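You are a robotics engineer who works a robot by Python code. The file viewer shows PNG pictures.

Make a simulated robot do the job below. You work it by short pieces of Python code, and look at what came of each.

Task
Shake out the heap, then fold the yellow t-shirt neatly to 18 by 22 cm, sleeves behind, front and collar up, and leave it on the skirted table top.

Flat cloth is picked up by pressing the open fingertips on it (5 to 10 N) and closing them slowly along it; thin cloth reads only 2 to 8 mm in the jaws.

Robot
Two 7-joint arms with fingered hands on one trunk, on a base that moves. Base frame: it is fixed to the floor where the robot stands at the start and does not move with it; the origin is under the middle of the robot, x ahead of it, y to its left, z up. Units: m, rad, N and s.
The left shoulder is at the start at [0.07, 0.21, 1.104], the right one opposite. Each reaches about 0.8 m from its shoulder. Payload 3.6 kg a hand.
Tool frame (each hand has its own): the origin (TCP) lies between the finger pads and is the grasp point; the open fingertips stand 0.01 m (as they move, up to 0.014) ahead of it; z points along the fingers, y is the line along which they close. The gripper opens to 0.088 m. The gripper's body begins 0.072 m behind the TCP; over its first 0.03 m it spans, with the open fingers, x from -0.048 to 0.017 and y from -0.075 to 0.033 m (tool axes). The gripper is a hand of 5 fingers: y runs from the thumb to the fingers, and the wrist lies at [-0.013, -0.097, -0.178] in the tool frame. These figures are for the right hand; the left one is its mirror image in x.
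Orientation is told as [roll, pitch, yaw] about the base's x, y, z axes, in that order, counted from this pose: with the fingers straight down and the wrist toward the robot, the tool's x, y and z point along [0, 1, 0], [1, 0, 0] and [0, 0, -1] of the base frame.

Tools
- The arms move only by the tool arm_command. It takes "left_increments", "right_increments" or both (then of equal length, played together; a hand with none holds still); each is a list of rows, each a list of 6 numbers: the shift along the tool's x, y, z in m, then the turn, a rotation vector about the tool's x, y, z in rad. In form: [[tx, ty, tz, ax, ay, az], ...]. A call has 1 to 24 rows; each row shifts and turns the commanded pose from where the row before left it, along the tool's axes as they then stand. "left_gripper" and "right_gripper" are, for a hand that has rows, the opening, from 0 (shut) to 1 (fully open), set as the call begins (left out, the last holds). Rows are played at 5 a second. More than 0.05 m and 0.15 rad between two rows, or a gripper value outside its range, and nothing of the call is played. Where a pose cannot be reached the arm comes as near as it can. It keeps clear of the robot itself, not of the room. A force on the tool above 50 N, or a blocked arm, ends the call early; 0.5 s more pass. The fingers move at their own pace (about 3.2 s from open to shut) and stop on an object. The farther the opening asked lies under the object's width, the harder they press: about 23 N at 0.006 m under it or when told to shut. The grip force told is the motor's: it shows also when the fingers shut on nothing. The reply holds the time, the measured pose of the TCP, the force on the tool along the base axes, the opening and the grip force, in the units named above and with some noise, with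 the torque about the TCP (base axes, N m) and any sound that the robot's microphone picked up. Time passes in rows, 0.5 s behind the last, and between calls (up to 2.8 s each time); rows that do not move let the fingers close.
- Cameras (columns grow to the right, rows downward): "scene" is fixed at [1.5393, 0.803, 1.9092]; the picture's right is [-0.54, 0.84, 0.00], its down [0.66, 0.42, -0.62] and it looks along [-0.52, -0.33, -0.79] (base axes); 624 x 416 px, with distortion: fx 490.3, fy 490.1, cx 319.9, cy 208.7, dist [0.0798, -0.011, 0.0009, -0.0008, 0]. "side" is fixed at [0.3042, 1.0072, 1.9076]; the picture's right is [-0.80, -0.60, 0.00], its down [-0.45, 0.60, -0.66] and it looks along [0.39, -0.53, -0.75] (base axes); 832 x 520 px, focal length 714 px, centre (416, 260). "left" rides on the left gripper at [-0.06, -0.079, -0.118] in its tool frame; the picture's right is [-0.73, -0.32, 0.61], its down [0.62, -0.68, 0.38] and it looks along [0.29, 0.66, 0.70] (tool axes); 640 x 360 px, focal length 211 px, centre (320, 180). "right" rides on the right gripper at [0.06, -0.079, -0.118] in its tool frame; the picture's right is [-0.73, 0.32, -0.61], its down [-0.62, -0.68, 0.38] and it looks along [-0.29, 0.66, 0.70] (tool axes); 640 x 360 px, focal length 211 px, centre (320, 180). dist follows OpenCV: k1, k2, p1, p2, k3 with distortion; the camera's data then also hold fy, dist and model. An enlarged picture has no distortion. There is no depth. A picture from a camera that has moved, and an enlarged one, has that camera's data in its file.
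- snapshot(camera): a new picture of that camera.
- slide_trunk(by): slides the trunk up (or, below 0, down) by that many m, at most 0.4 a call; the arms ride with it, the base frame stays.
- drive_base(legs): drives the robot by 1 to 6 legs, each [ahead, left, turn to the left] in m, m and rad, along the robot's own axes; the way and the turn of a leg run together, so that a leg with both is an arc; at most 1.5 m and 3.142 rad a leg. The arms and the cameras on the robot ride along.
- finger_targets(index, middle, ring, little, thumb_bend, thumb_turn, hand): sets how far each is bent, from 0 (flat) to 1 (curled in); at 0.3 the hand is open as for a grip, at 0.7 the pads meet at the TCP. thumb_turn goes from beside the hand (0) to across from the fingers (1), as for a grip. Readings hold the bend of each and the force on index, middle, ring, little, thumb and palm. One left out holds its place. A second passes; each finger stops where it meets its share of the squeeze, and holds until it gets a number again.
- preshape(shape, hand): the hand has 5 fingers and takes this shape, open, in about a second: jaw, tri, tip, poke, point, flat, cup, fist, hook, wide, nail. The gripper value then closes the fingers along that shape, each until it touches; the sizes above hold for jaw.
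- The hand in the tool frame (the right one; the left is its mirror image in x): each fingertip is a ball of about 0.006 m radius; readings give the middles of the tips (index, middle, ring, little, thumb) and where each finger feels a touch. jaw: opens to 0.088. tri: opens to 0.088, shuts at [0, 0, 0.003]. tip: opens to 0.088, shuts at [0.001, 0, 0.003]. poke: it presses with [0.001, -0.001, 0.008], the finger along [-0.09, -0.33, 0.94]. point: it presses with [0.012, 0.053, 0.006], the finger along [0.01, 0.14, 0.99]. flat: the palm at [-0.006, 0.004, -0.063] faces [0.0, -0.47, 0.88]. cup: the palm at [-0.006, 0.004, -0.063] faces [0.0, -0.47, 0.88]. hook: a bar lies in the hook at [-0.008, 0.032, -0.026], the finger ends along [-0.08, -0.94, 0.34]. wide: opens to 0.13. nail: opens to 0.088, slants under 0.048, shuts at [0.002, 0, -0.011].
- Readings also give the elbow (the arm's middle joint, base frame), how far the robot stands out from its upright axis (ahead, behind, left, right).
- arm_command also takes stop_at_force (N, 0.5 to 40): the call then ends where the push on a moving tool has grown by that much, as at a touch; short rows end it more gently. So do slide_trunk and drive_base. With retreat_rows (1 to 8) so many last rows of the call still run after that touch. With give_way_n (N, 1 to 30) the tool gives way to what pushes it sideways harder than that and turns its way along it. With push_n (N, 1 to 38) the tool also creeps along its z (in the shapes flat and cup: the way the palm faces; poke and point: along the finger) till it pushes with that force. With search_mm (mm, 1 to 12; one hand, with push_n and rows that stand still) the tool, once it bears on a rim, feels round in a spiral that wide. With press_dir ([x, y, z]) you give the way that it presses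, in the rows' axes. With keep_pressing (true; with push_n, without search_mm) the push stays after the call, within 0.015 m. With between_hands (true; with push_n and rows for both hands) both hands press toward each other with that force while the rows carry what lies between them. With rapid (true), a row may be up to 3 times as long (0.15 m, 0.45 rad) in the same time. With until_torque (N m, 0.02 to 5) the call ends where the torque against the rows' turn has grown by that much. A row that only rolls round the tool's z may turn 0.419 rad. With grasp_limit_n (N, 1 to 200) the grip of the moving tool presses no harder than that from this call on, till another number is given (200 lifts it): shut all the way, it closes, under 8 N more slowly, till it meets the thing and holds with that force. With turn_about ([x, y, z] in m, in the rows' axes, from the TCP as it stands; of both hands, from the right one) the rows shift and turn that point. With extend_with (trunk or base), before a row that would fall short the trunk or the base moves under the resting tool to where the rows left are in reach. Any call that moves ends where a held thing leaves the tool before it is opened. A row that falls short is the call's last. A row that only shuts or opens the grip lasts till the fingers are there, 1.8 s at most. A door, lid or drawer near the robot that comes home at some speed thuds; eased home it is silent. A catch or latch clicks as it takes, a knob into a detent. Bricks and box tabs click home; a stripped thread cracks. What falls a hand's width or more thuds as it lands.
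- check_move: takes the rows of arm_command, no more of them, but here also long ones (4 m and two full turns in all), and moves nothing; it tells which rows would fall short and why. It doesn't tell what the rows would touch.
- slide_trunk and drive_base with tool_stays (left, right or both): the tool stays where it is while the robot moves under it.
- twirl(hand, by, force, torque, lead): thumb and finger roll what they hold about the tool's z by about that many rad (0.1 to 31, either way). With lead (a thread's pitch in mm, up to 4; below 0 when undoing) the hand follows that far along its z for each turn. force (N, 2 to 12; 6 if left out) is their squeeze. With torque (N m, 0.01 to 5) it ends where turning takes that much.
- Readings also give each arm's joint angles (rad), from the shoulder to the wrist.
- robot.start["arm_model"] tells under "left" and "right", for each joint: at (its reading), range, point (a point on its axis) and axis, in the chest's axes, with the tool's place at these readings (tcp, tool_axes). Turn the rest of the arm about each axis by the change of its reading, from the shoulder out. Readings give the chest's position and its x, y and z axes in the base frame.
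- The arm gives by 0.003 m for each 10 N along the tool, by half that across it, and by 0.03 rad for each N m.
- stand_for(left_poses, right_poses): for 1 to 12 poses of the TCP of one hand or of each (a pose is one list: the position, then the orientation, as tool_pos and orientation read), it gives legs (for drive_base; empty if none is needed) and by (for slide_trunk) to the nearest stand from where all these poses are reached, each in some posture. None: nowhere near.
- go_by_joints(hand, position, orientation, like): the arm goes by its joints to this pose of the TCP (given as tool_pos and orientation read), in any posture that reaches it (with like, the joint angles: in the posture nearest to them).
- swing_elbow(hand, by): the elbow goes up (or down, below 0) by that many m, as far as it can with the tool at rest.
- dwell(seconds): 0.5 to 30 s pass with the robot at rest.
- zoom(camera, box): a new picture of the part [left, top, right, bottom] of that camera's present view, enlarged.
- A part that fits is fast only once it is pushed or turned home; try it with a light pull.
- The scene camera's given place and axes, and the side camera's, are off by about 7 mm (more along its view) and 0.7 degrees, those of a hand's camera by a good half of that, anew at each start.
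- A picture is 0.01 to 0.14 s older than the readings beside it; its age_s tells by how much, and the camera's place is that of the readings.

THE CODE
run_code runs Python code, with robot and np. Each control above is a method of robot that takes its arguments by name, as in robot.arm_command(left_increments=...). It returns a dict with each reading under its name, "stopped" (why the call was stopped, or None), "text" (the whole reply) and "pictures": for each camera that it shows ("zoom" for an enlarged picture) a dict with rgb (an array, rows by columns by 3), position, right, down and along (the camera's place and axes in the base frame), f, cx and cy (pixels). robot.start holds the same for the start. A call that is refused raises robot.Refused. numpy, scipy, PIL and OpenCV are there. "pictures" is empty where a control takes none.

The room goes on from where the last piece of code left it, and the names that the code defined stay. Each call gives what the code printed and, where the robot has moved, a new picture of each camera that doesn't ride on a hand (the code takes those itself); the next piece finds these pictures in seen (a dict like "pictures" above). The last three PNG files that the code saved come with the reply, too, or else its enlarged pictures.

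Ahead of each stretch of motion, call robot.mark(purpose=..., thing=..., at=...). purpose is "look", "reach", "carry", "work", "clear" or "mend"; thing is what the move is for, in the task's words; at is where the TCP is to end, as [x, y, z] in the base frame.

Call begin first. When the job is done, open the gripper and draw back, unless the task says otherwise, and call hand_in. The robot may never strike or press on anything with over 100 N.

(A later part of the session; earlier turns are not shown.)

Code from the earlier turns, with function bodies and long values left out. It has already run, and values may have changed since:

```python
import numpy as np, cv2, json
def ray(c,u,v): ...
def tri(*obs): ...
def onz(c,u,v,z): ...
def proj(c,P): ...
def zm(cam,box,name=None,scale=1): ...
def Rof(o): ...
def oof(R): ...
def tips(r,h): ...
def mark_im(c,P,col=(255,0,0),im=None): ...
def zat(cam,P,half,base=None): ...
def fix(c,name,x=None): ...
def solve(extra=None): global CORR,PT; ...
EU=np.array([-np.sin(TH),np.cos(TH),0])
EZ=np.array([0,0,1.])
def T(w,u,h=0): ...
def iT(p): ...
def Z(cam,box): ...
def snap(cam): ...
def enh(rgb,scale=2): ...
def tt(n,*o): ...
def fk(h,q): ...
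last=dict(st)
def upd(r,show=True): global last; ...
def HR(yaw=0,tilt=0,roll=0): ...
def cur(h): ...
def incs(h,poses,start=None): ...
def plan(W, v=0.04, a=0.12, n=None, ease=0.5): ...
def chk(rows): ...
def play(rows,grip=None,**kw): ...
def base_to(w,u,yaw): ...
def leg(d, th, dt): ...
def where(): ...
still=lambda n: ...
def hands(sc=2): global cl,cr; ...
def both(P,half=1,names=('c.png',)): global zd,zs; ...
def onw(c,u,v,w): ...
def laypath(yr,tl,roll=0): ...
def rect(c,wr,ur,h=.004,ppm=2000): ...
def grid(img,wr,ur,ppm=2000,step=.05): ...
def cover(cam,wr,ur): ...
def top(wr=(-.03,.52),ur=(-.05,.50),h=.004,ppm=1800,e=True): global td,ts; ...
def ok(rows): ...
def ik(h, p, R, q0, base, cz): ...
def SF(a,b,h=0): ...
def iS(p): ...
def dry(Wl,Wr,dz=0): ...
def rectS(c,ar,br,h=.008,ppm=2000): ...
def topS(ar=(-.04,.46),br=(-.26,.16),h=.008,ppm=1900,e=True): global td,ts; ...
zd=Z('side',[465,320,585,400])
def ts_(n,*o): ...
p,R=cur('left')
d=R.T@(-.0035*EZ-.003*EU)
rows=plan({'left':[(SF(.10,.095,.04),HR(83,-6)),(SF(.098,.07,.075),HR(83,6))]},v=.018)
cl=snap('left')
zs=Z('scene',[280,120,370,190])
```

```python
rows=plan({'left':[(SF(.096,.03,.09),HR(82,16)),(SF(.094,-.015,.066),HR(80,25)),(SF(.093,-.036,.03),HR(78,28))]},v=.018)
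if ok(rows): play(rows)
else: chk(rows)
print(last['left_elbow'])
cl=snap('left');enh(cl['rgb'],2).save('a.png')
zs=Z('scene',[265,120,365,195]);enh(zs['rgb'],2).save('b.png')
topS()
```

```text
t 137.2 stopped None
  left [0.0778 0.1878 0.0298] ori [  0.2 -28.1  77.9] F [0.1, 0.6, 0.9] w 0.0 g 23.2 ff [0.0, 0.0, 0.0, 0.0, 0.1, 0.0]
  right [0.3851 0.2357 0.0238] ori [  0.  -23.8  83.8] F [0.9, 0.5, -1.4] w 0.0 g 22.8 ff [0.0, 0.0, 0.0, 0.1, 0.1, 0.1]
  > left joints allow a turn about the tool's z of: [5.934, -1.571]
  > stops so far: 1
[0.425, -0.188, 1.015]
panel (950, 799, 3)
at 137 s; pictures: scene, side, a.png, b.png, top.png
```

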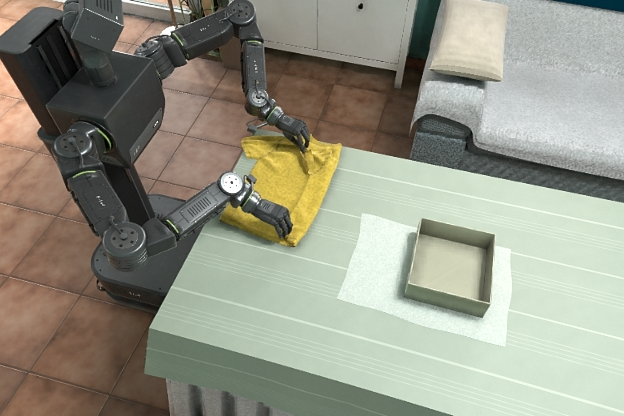

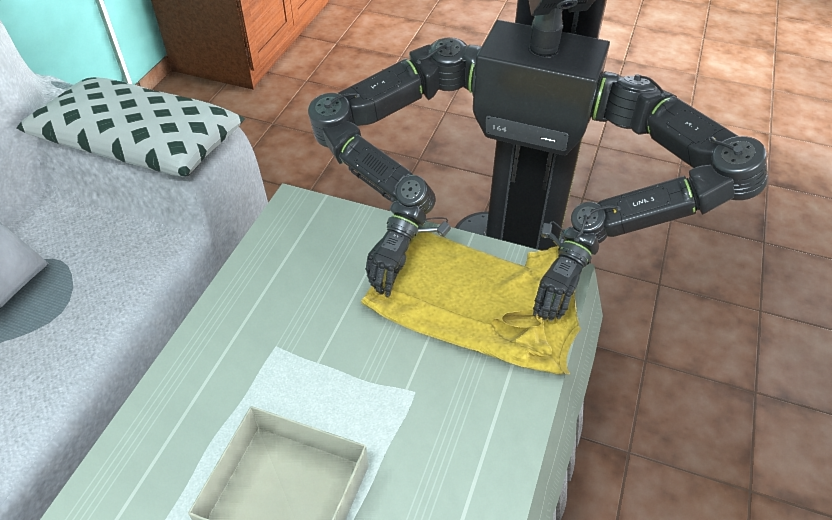

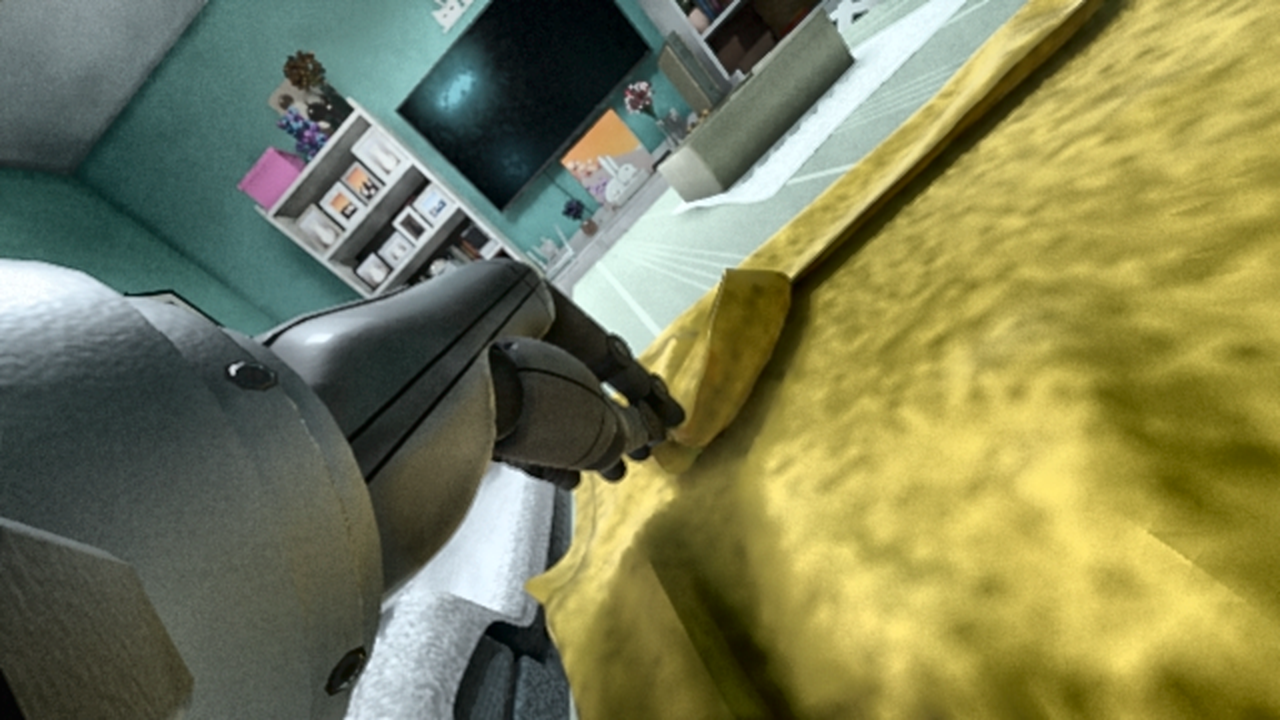

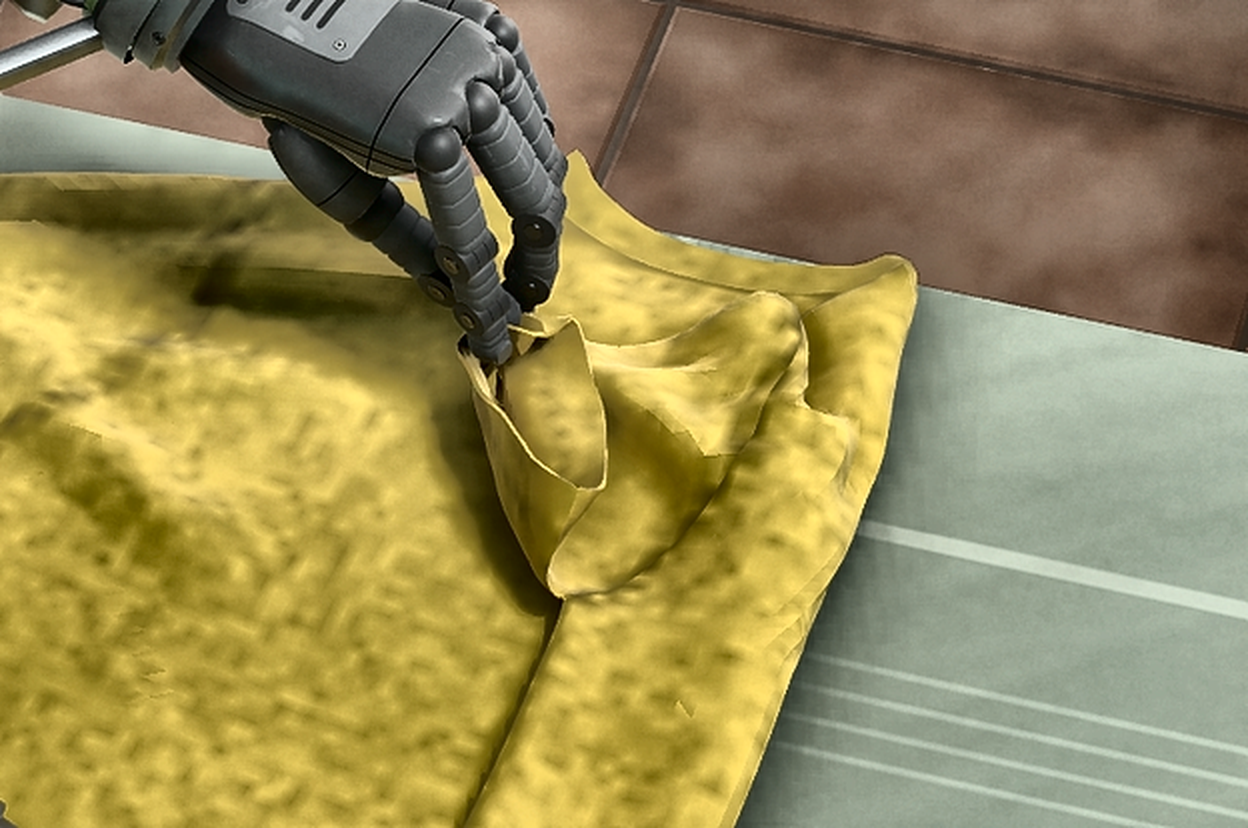

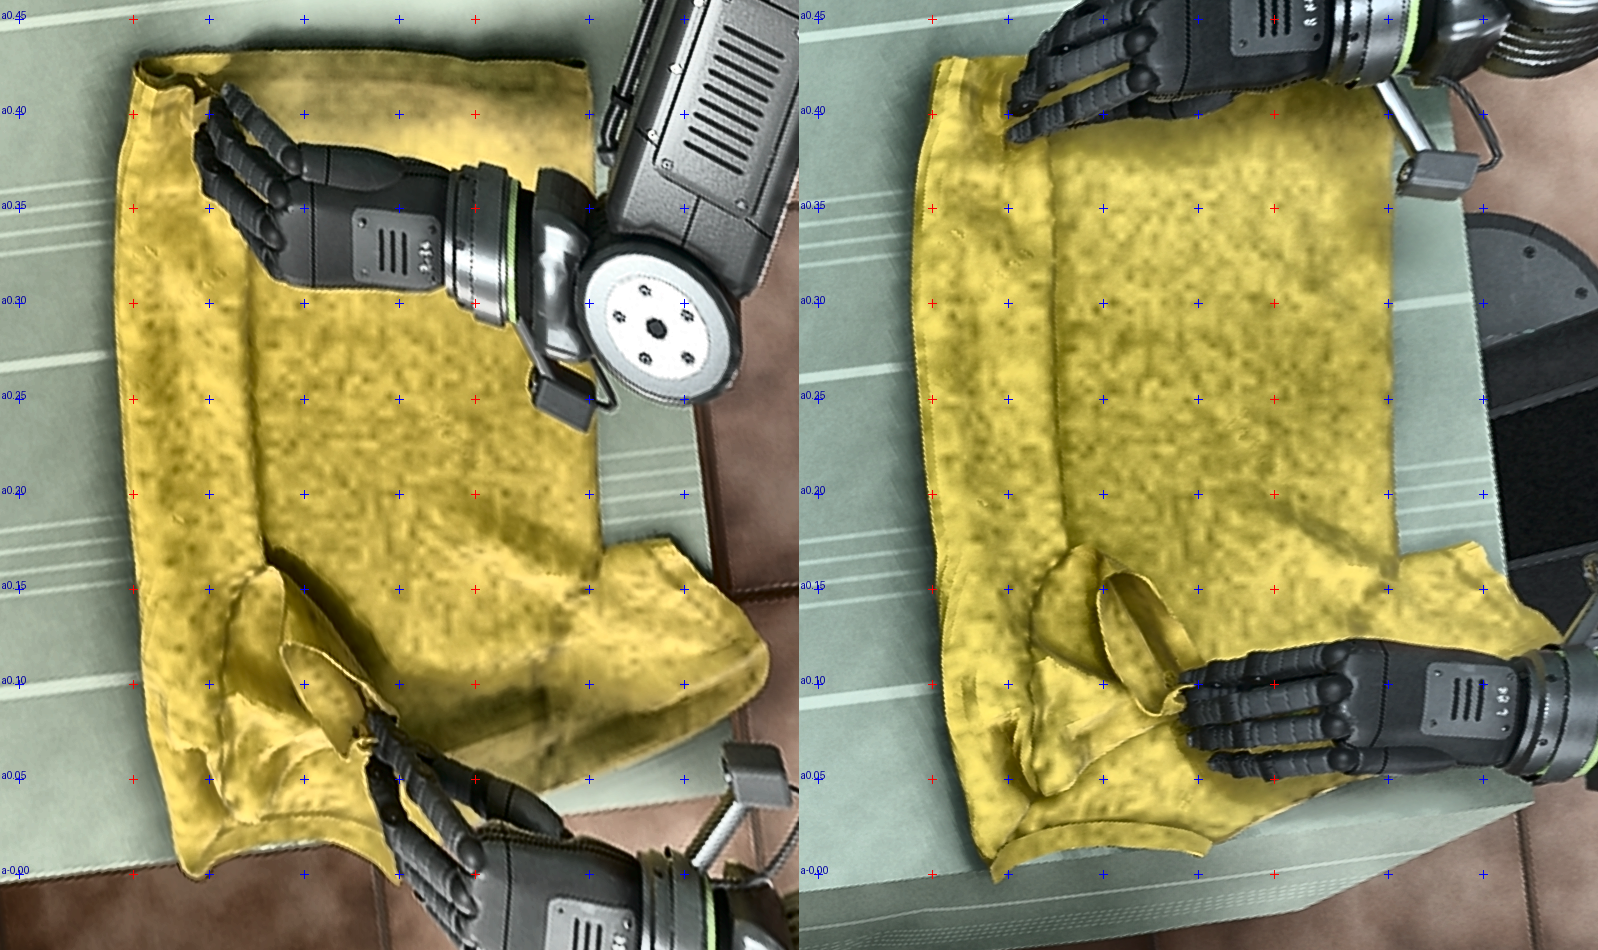

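```python
rows=plan({'left':[(SF(.094,-.043,.021),HR(78,26))],'right':[(SF(.393,.041,.018),HR(84,22))]},n=3)
play(rows)
robot.mark(purpose='clear',thing='yellow t-shirt',at=list(map(float,SF(.095,-.085,.08))))
rows=plan({'left':[(SF(.094,-.06,.024),HR(78,20))],'right':[(SF(.393,.028,.021),HR(84,16))]},n=7,ease=0)
play(rows,{'left':.34,'right':.34})
rows=plan({'left':[(SF(.094,-.072,.045),HR(80,14)),(SF(.095,-.085,.08),HR(82,8))],'right':[(SF(.393,.022,.045),HR(86,10)),(SF(.395,.0,.08),HR(88,4))]},v=.02)
if ok(rows): play(rows)
else: chk(rows)
cl=snap('left');cr=snap('right');enh(np.vstack([cl['rgb'],cr['rgb']]),1.7).save('a.png')
topS()
```

```text
t 138.6 stopped None
  left [0.0772 0.1807 0.0208] ori [ -0.3 -26.1  78.1] F [0.1, 0.7, 1.3] w 0.0 g 23.0 ff [0.1, 0.1, 0.1, 0.0, 0.0, 0.1]
  right [0.3848 0.2277 0.018 ] ori [  0.2 -22.1  84.1] F [0.7, 0.6, 1.0] w 0.0 g 22.6 ff [0.0, 0.1, 0.0, 0.1, 0.1, 0.0]
  > left joints allow a turn about the tool's z of: [5.934, -1.571]
  > right joints allow a turn about the tool's z of: [0.175, -0.873]
  > stops so far: 1
t 140.6 stopped None
  left [0.0762 0.164  0.0244] ori [  0.2 -20.1  77.9] F [-0.2, 0.6, 0.5] w 0.0304 g 0.1 ff [0.0, 0.0, 0.0, 0.0, 0.0, 0.1]
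  right [0.3834 0.2148 0.021 ] ori [ -0.3 -16.4  84.3] F [0.5, 0.4, 0.1] w 0.031 g 0.1 ff [0.1, 0.0, 0.0, 0.0, 0.1, 0.1]
  > left joints allow a turn about the tool's z of: [0.698, -1.92]
  > right joints allow a turn about the tool's z of: [1.745, -0.873]
  > stops so far: 1
t 142.3 stopped None
  left [0.0741 0.14   0.0799] ori [-0.3 -7.9 82. ] F [-0.1, 0.2, -0.3] w 0.0309 g 0.0 ff [0.1, 0.1, 0.0, 0.1, 0.0, 0.0]
  right [0.3824 0.1877 0.0799] ori [-0.1 -3.8 87.8] F [-0.8, 0.7, 0.3] w 0.031 g 0.1 ff [0.1, 0.0, 0.1, 0.1, 0.0, 0.0]
  > left joints allow a turn about the tool's z of: [2.269, -1.92]
  > right joints allow a turn about the tool's z of: [1.396, -0.698]
  > stops so far: 1
panel (950, 799, 3)
at 143 s; pictures: scene, side, a.png, top.png
```

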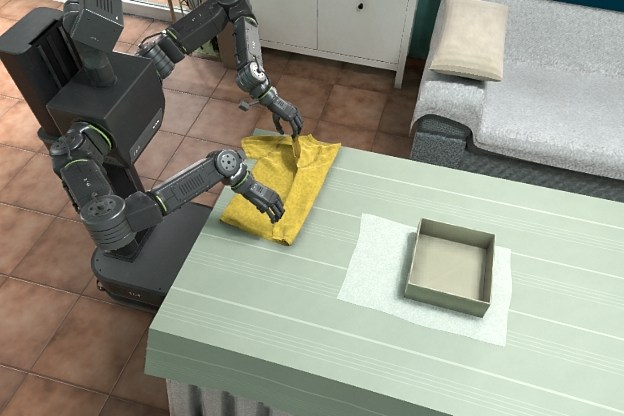

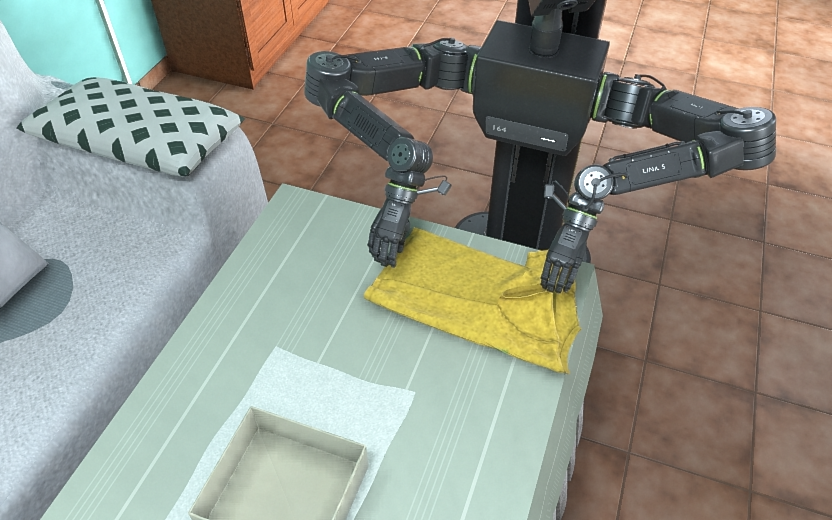

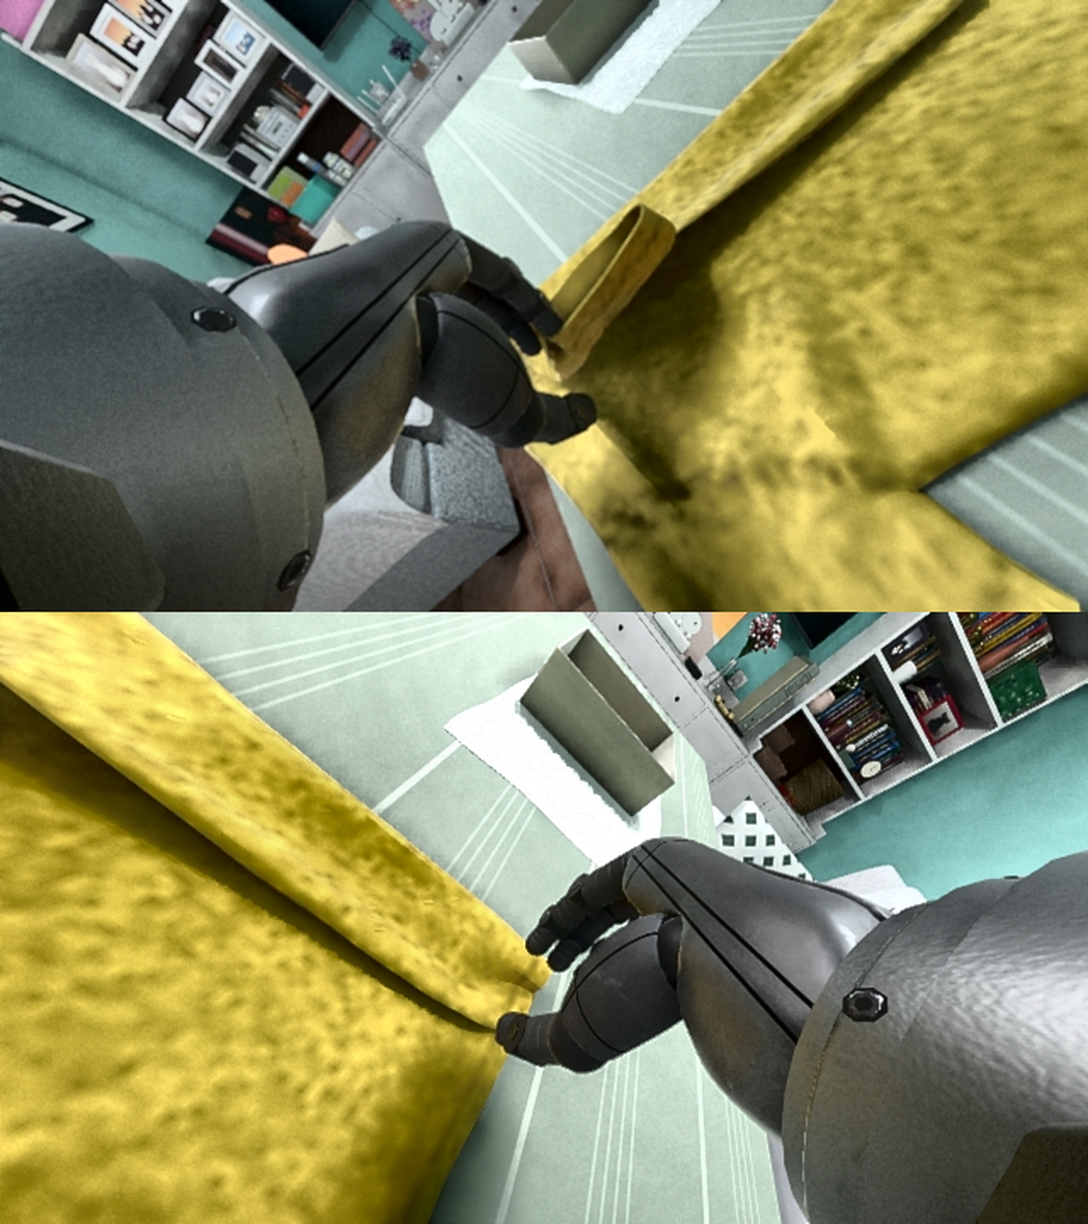

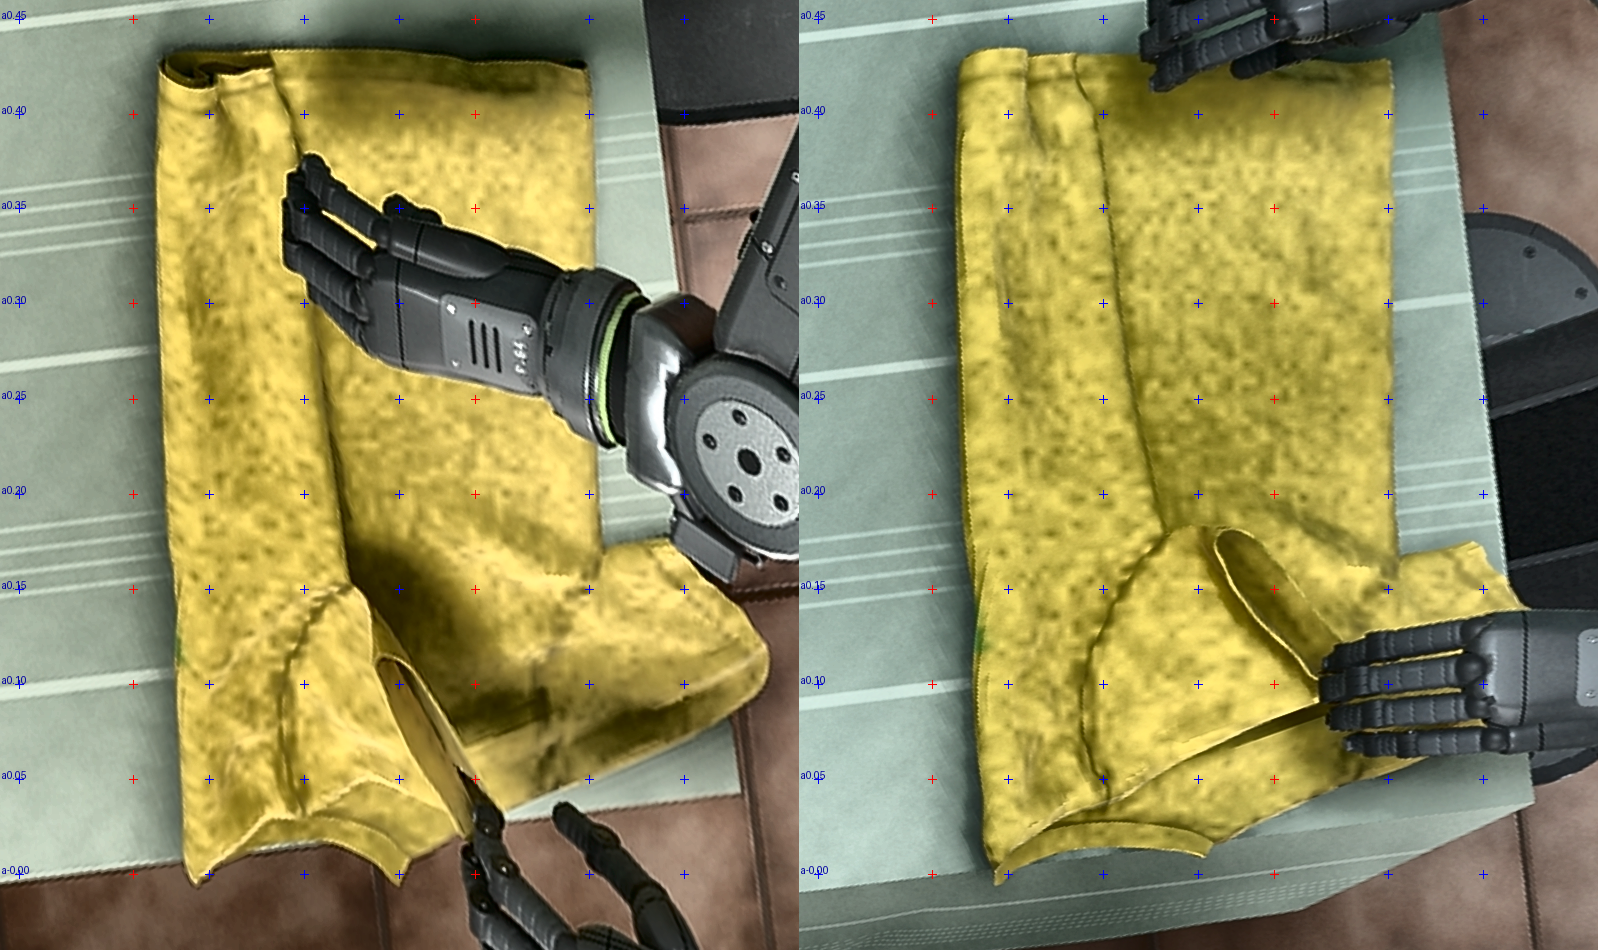

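```python
cl=Z('left',[280,130,420,230]);enh(cl['rgb'],2).save('a.png')
zs=Z('scene',[265,110,335,175]);enh(zs['rgb'],2).save('b.png')
zd=Z('side',[490,255,600,335]);enh(zd['rgb'],1.5).save('c.png')
print(last['left_fingertips'],iS(tips(last,'left')))
```

```text
[[-0.0048, 0.0209, 0.0022], [0.0093, 0.0209, 0.003], [0.0237, 0.0215, 0.0005], [0.0368, 0.0231, -0.0105], [-0.0002, -0.0217, 0.0026]] [[ 0.1002 -0.0632  0.0806]
 [ 0.0861 -0.0628  0.0798]
 [ 0.0717 -0.0623  0.0822]
 [ 0.0586 -0.062   0.0933]
 [ 0.0948 -0.1052  0.0743]]
at 143 s; pictures: a.png, b.png, c.png
```

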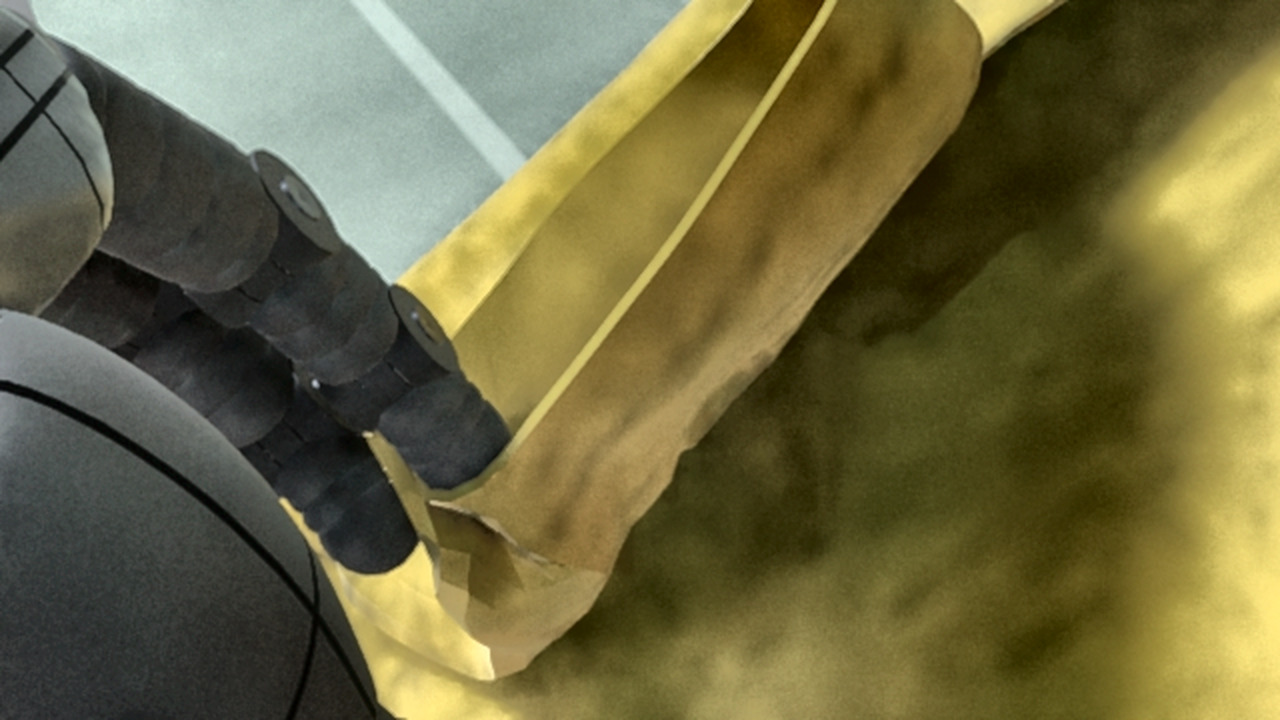

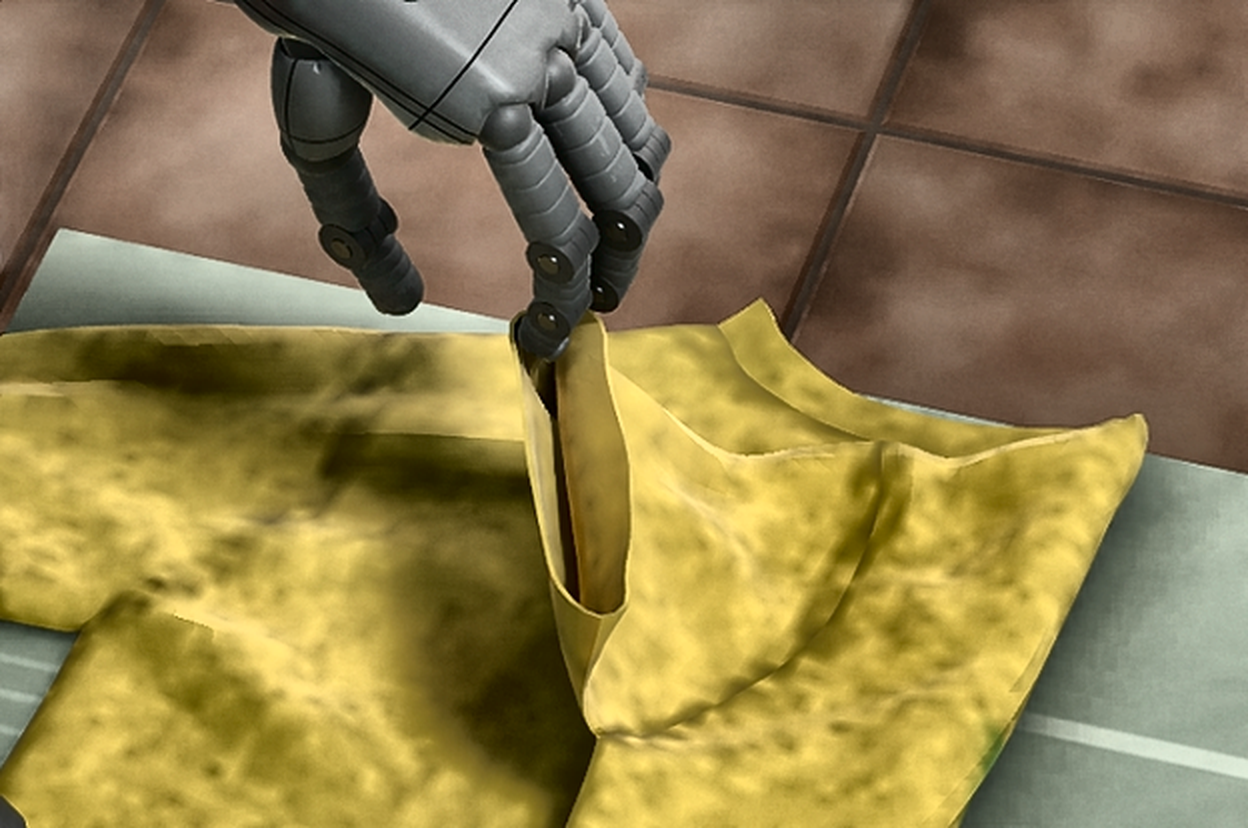

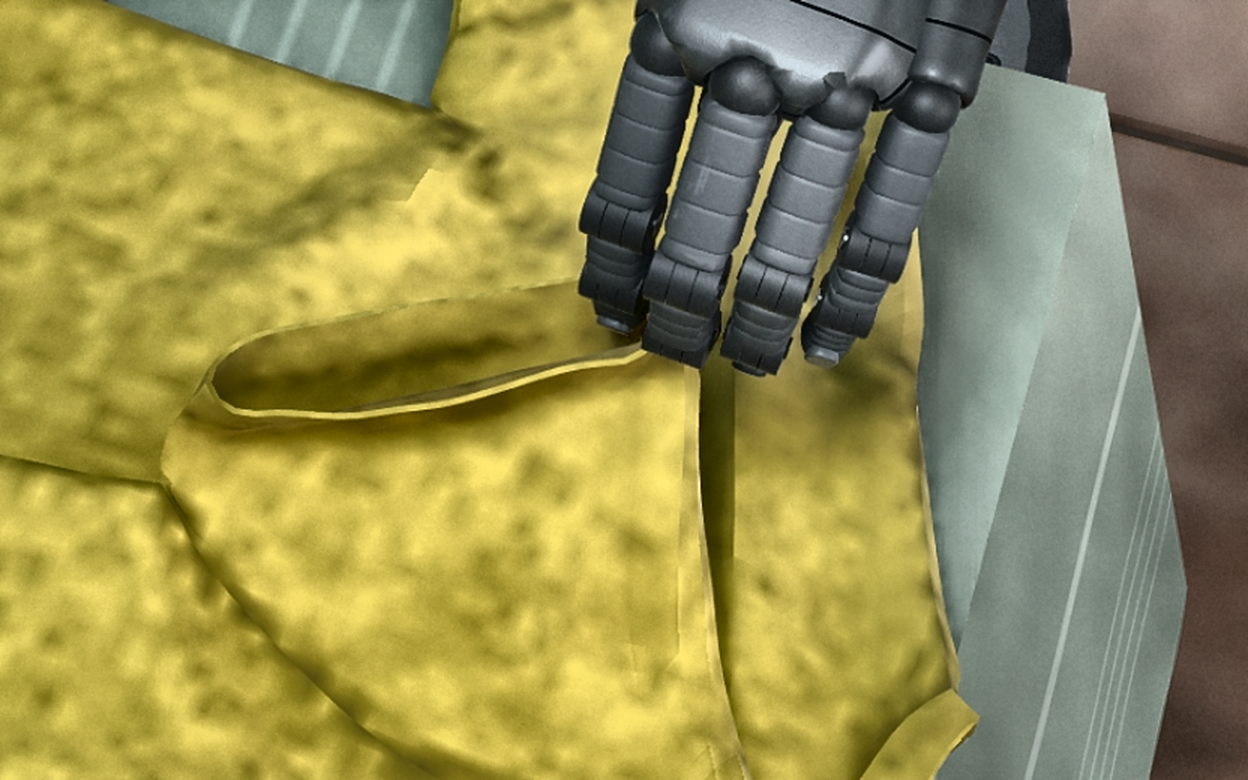

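```python
robot.mark(purpose='mend',thing='yellow t-shirt far fold',at=list(map(float,SF(.095,-.045,.035))))
rows=plan({'left':[(SF(.095,-.04,.10),HR(82,8)),(SF(.095,.012,.112),HR(82,8))]},v=.016)
play(rows)
topS()
zs=Z('scene',[265,110,365,195]);enh(zs['rgb'],2).save('b.png')
```

```text
t 144.8 stopped None
  left [0.0855 0.2354 0.1118] ori [ 0.4 -7.9 81.8] F [0.2, 0.1, 0.3] w 0.0309 g 0.0 ff [0.0, 0.0, 0.1, 0.0, 0.0, 0.0]
  right [0.3824 0.1876 0.08  ] ori [-0.1 -3.8 87.7] F [-0.7, 0.3, 0.3] w 0.031 g 0.1 ff [0.0, 0.1, 0.0, 0.1, 0.0, 0.1]
  > left joints allow a turn about the tool's z of: [1.745, -1.571]
  > stops so far: 1
panel (950, 799, 3)
at 145 s; pictures: scene, side, top.png, b.png
```

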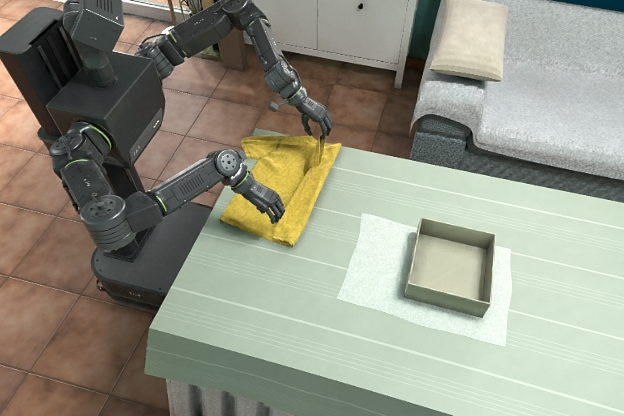

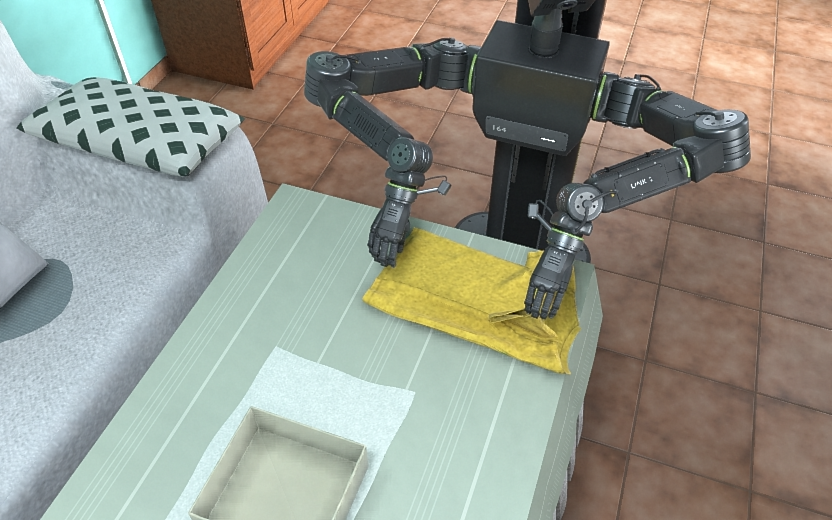

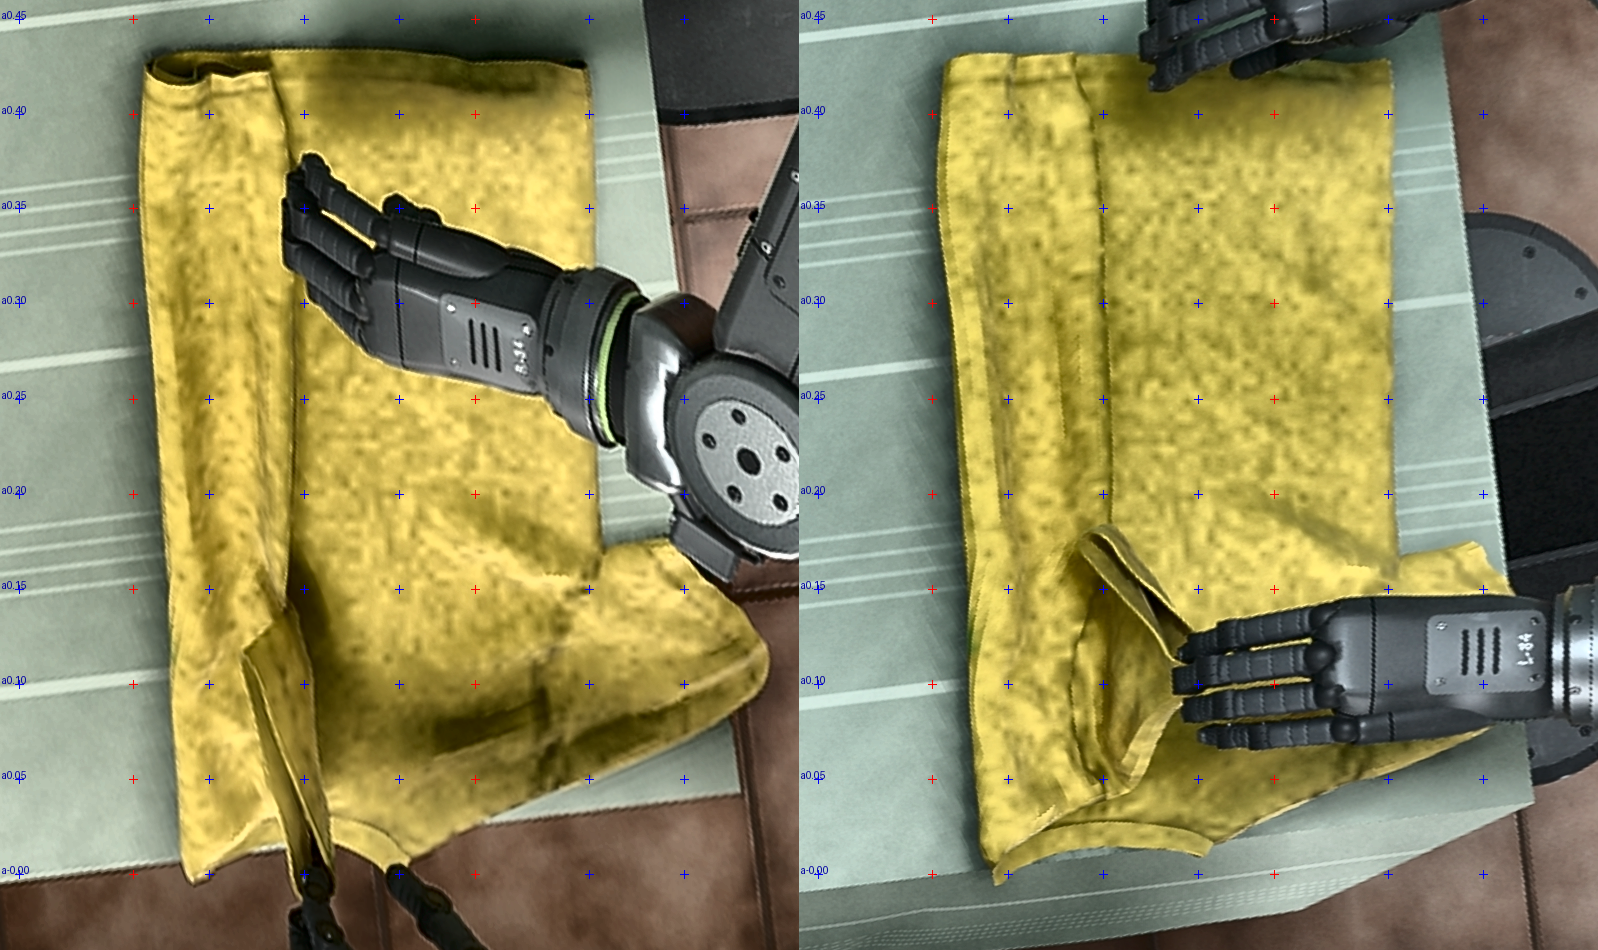

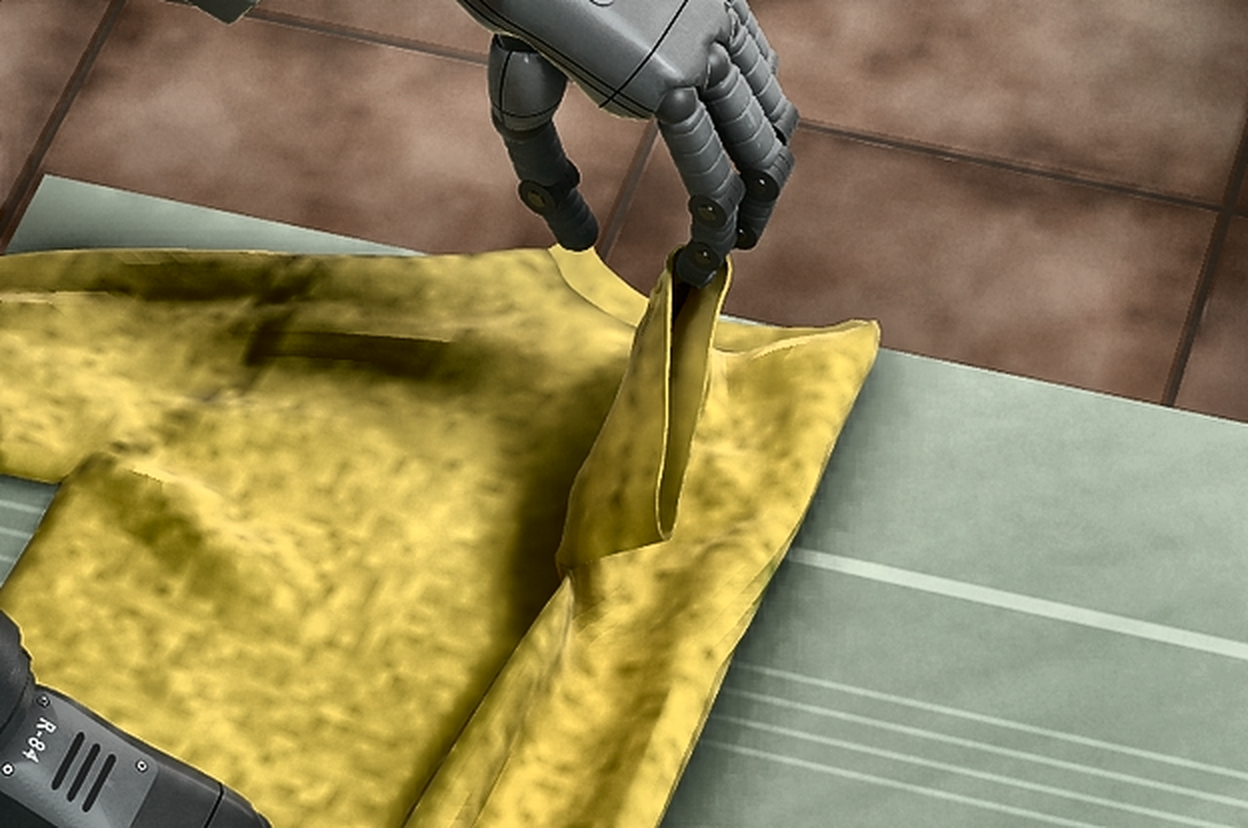

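```python
rows=plan({'left':[(SF(.095,.035,.130),HR(82,8)),(SF(.095,.062,.138),HR(82,8))]},v=.012)
play(rows)
topS()
zs=Z('scene',[265,110,365,195]);enh(zs['rgb'],2).save('b.png')
```

```text
t 146.5 stopped None
  left [0.0919 0.285  0.1378] ori [-0.1 -7.9 82.4] F [0.1, 0.2, 0.2] w 0.0309 g 0.1 ff [0.1, 0.0, 0.0, 0.0, 0.0, 0.1]
  right [0.3825 0.1878 0.0798] ori [-0.1 -3.8 87.7] F [-0.6, 0.7, 0.4] w 0.031 g 0.1 ff [0.1, 0.1, 0.0, 0.0, 0.0, 0.0]
  > left joints allow a turn about the tool's z of: [1.396, -1.396]
  > stops so far: 1
panel (950, 799, 3)
at 147 s; pictures: scene, side, top.png, b.png
```

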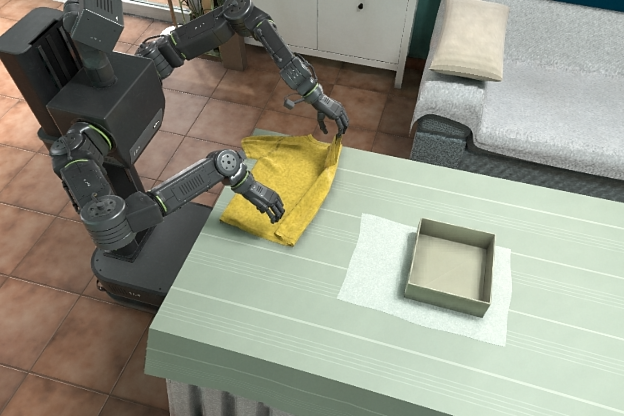

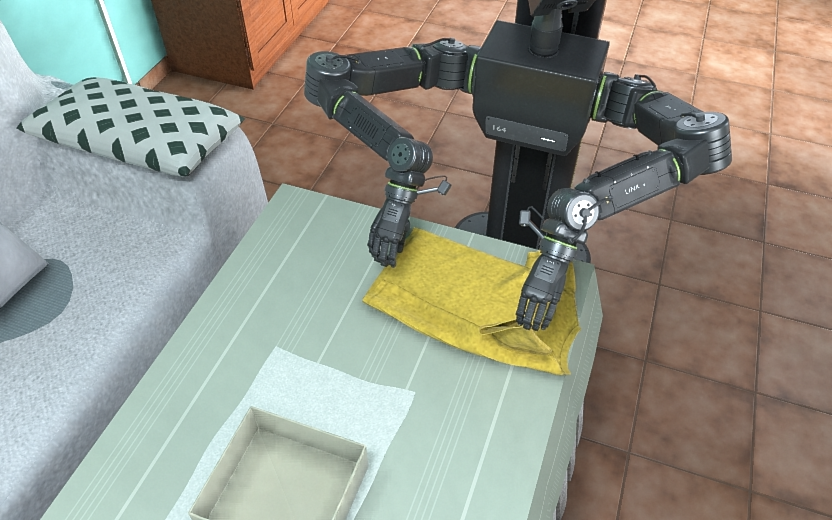

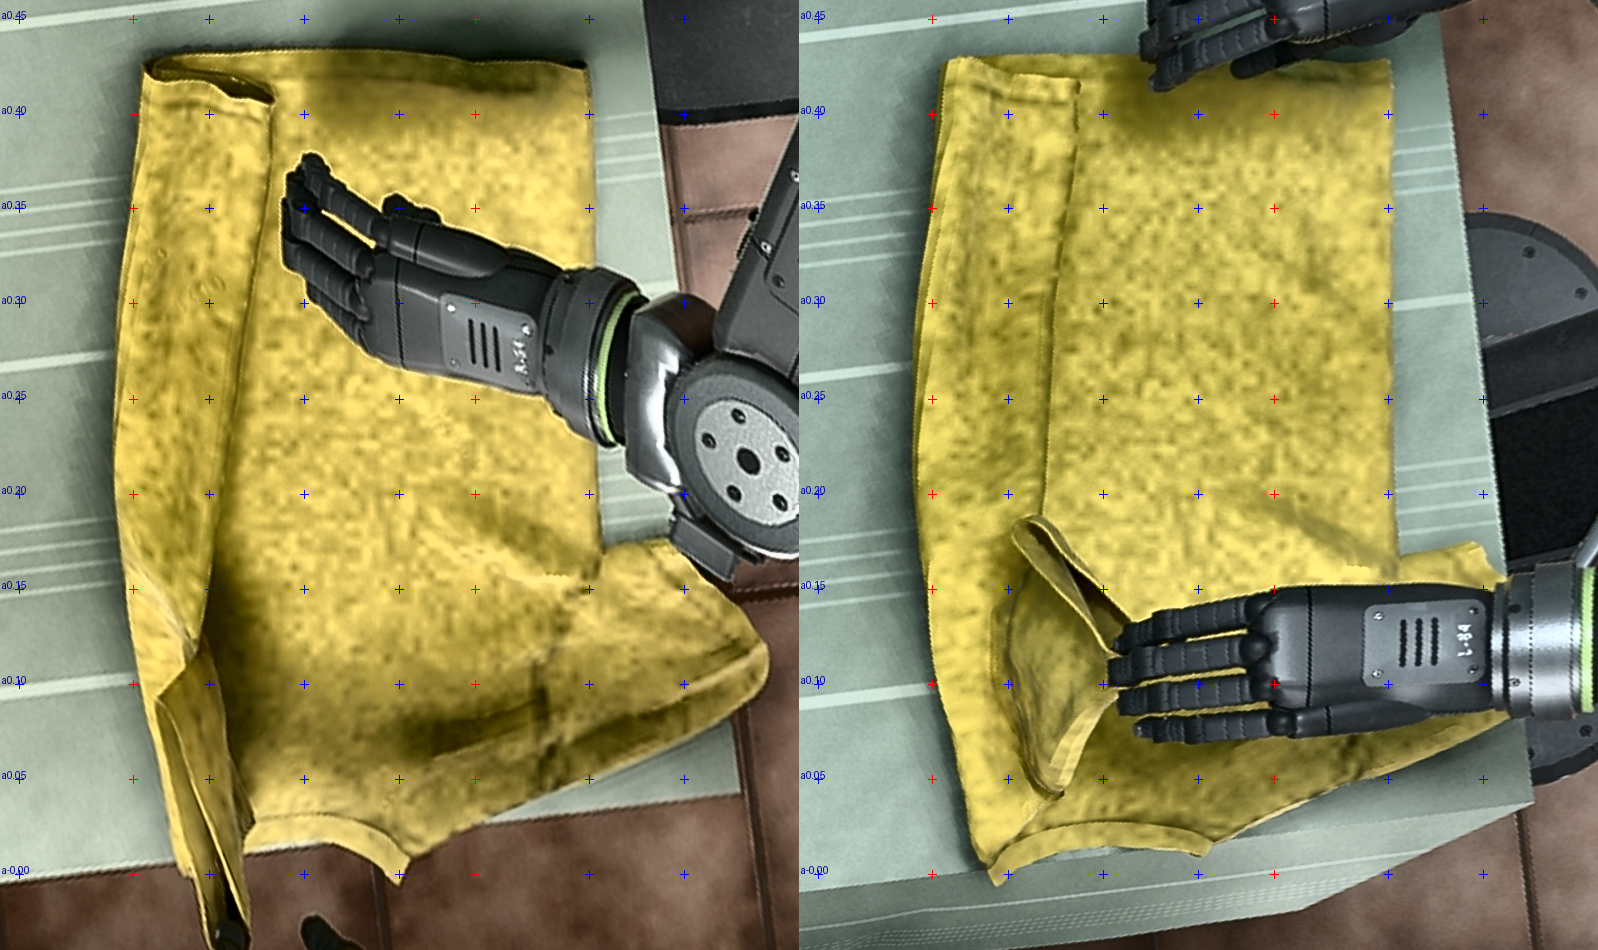

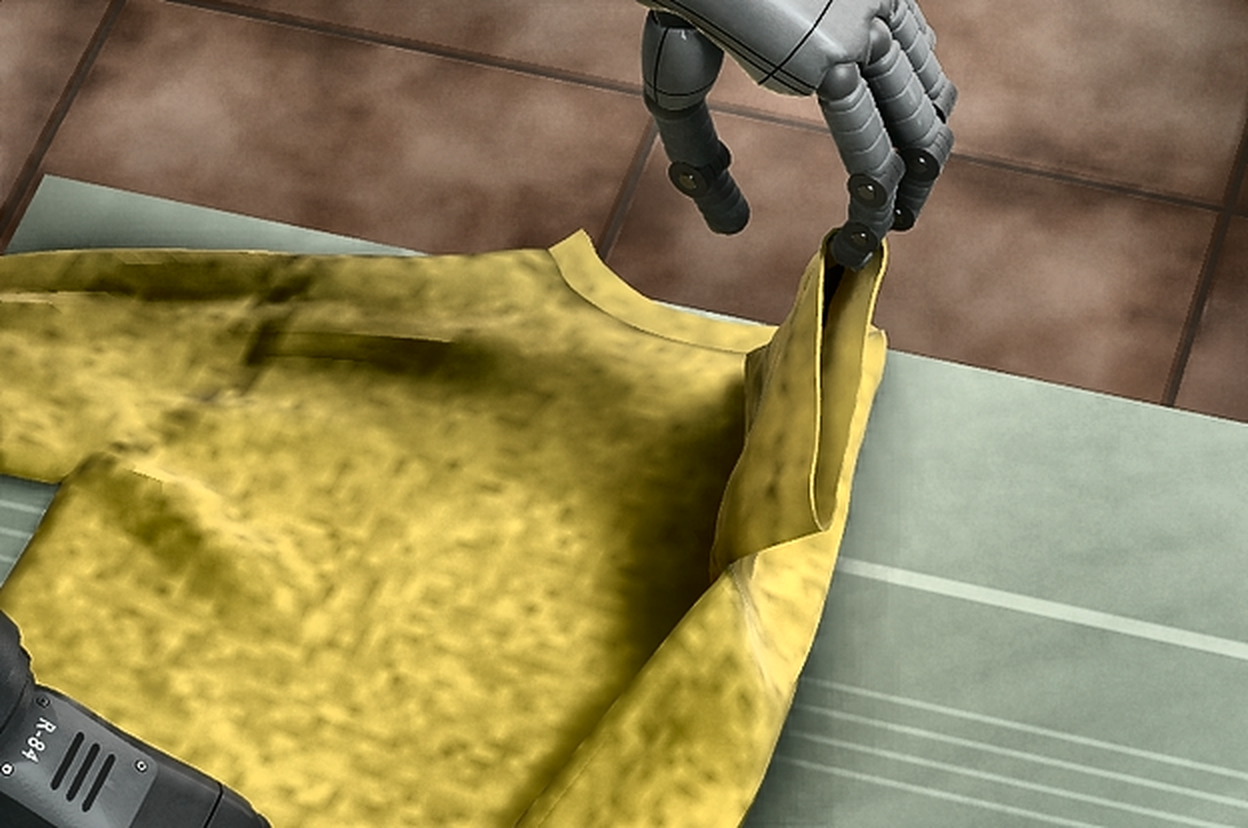

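```python
rows=plan({'left':[(SF(.092,.066,.122),HR(82,8)),(SF(.092,.025,.103),HR(82,10)),(SF(.093,-.022,.066),HR(82,12)),(SF(.094,-.05,.026),HR(82,12))]},v=.016)
play(rows)
topS()
zs=Z('scene',[265,120,365,195]);enh(zs['rgb'],2).save('b.png');print(last['left_bend'])
```

```text
t 150.2 stopped None
  left [0.0769 0.1739 0.0257] ori [  0.1 -11.9  81.9] F [0.3, 0.3, 0.6] w 0.0309 g 0.0 ff [0.0, 0.0, 0.1, 0.0, 0.0, 0.0]
  right [0.3824 0.1877 0.0799] ori [-0.1 -3.8 87.7] F [-0.5, 0.5, 0.4] w 0.031 g 0.0 ff [0.0, 0.0, 0.0, 0.0, 0.0, 0.1]
  > left joints allow a turn about the tool's z of: [0.698, -2.094]
  > stops so far: 1
panel (950, 799, 3)
[0.57, 0.57, 0.57, 0.56, 0.56, 1.0]
at 150 s; pictures: scene, side, top.png, b.png
```

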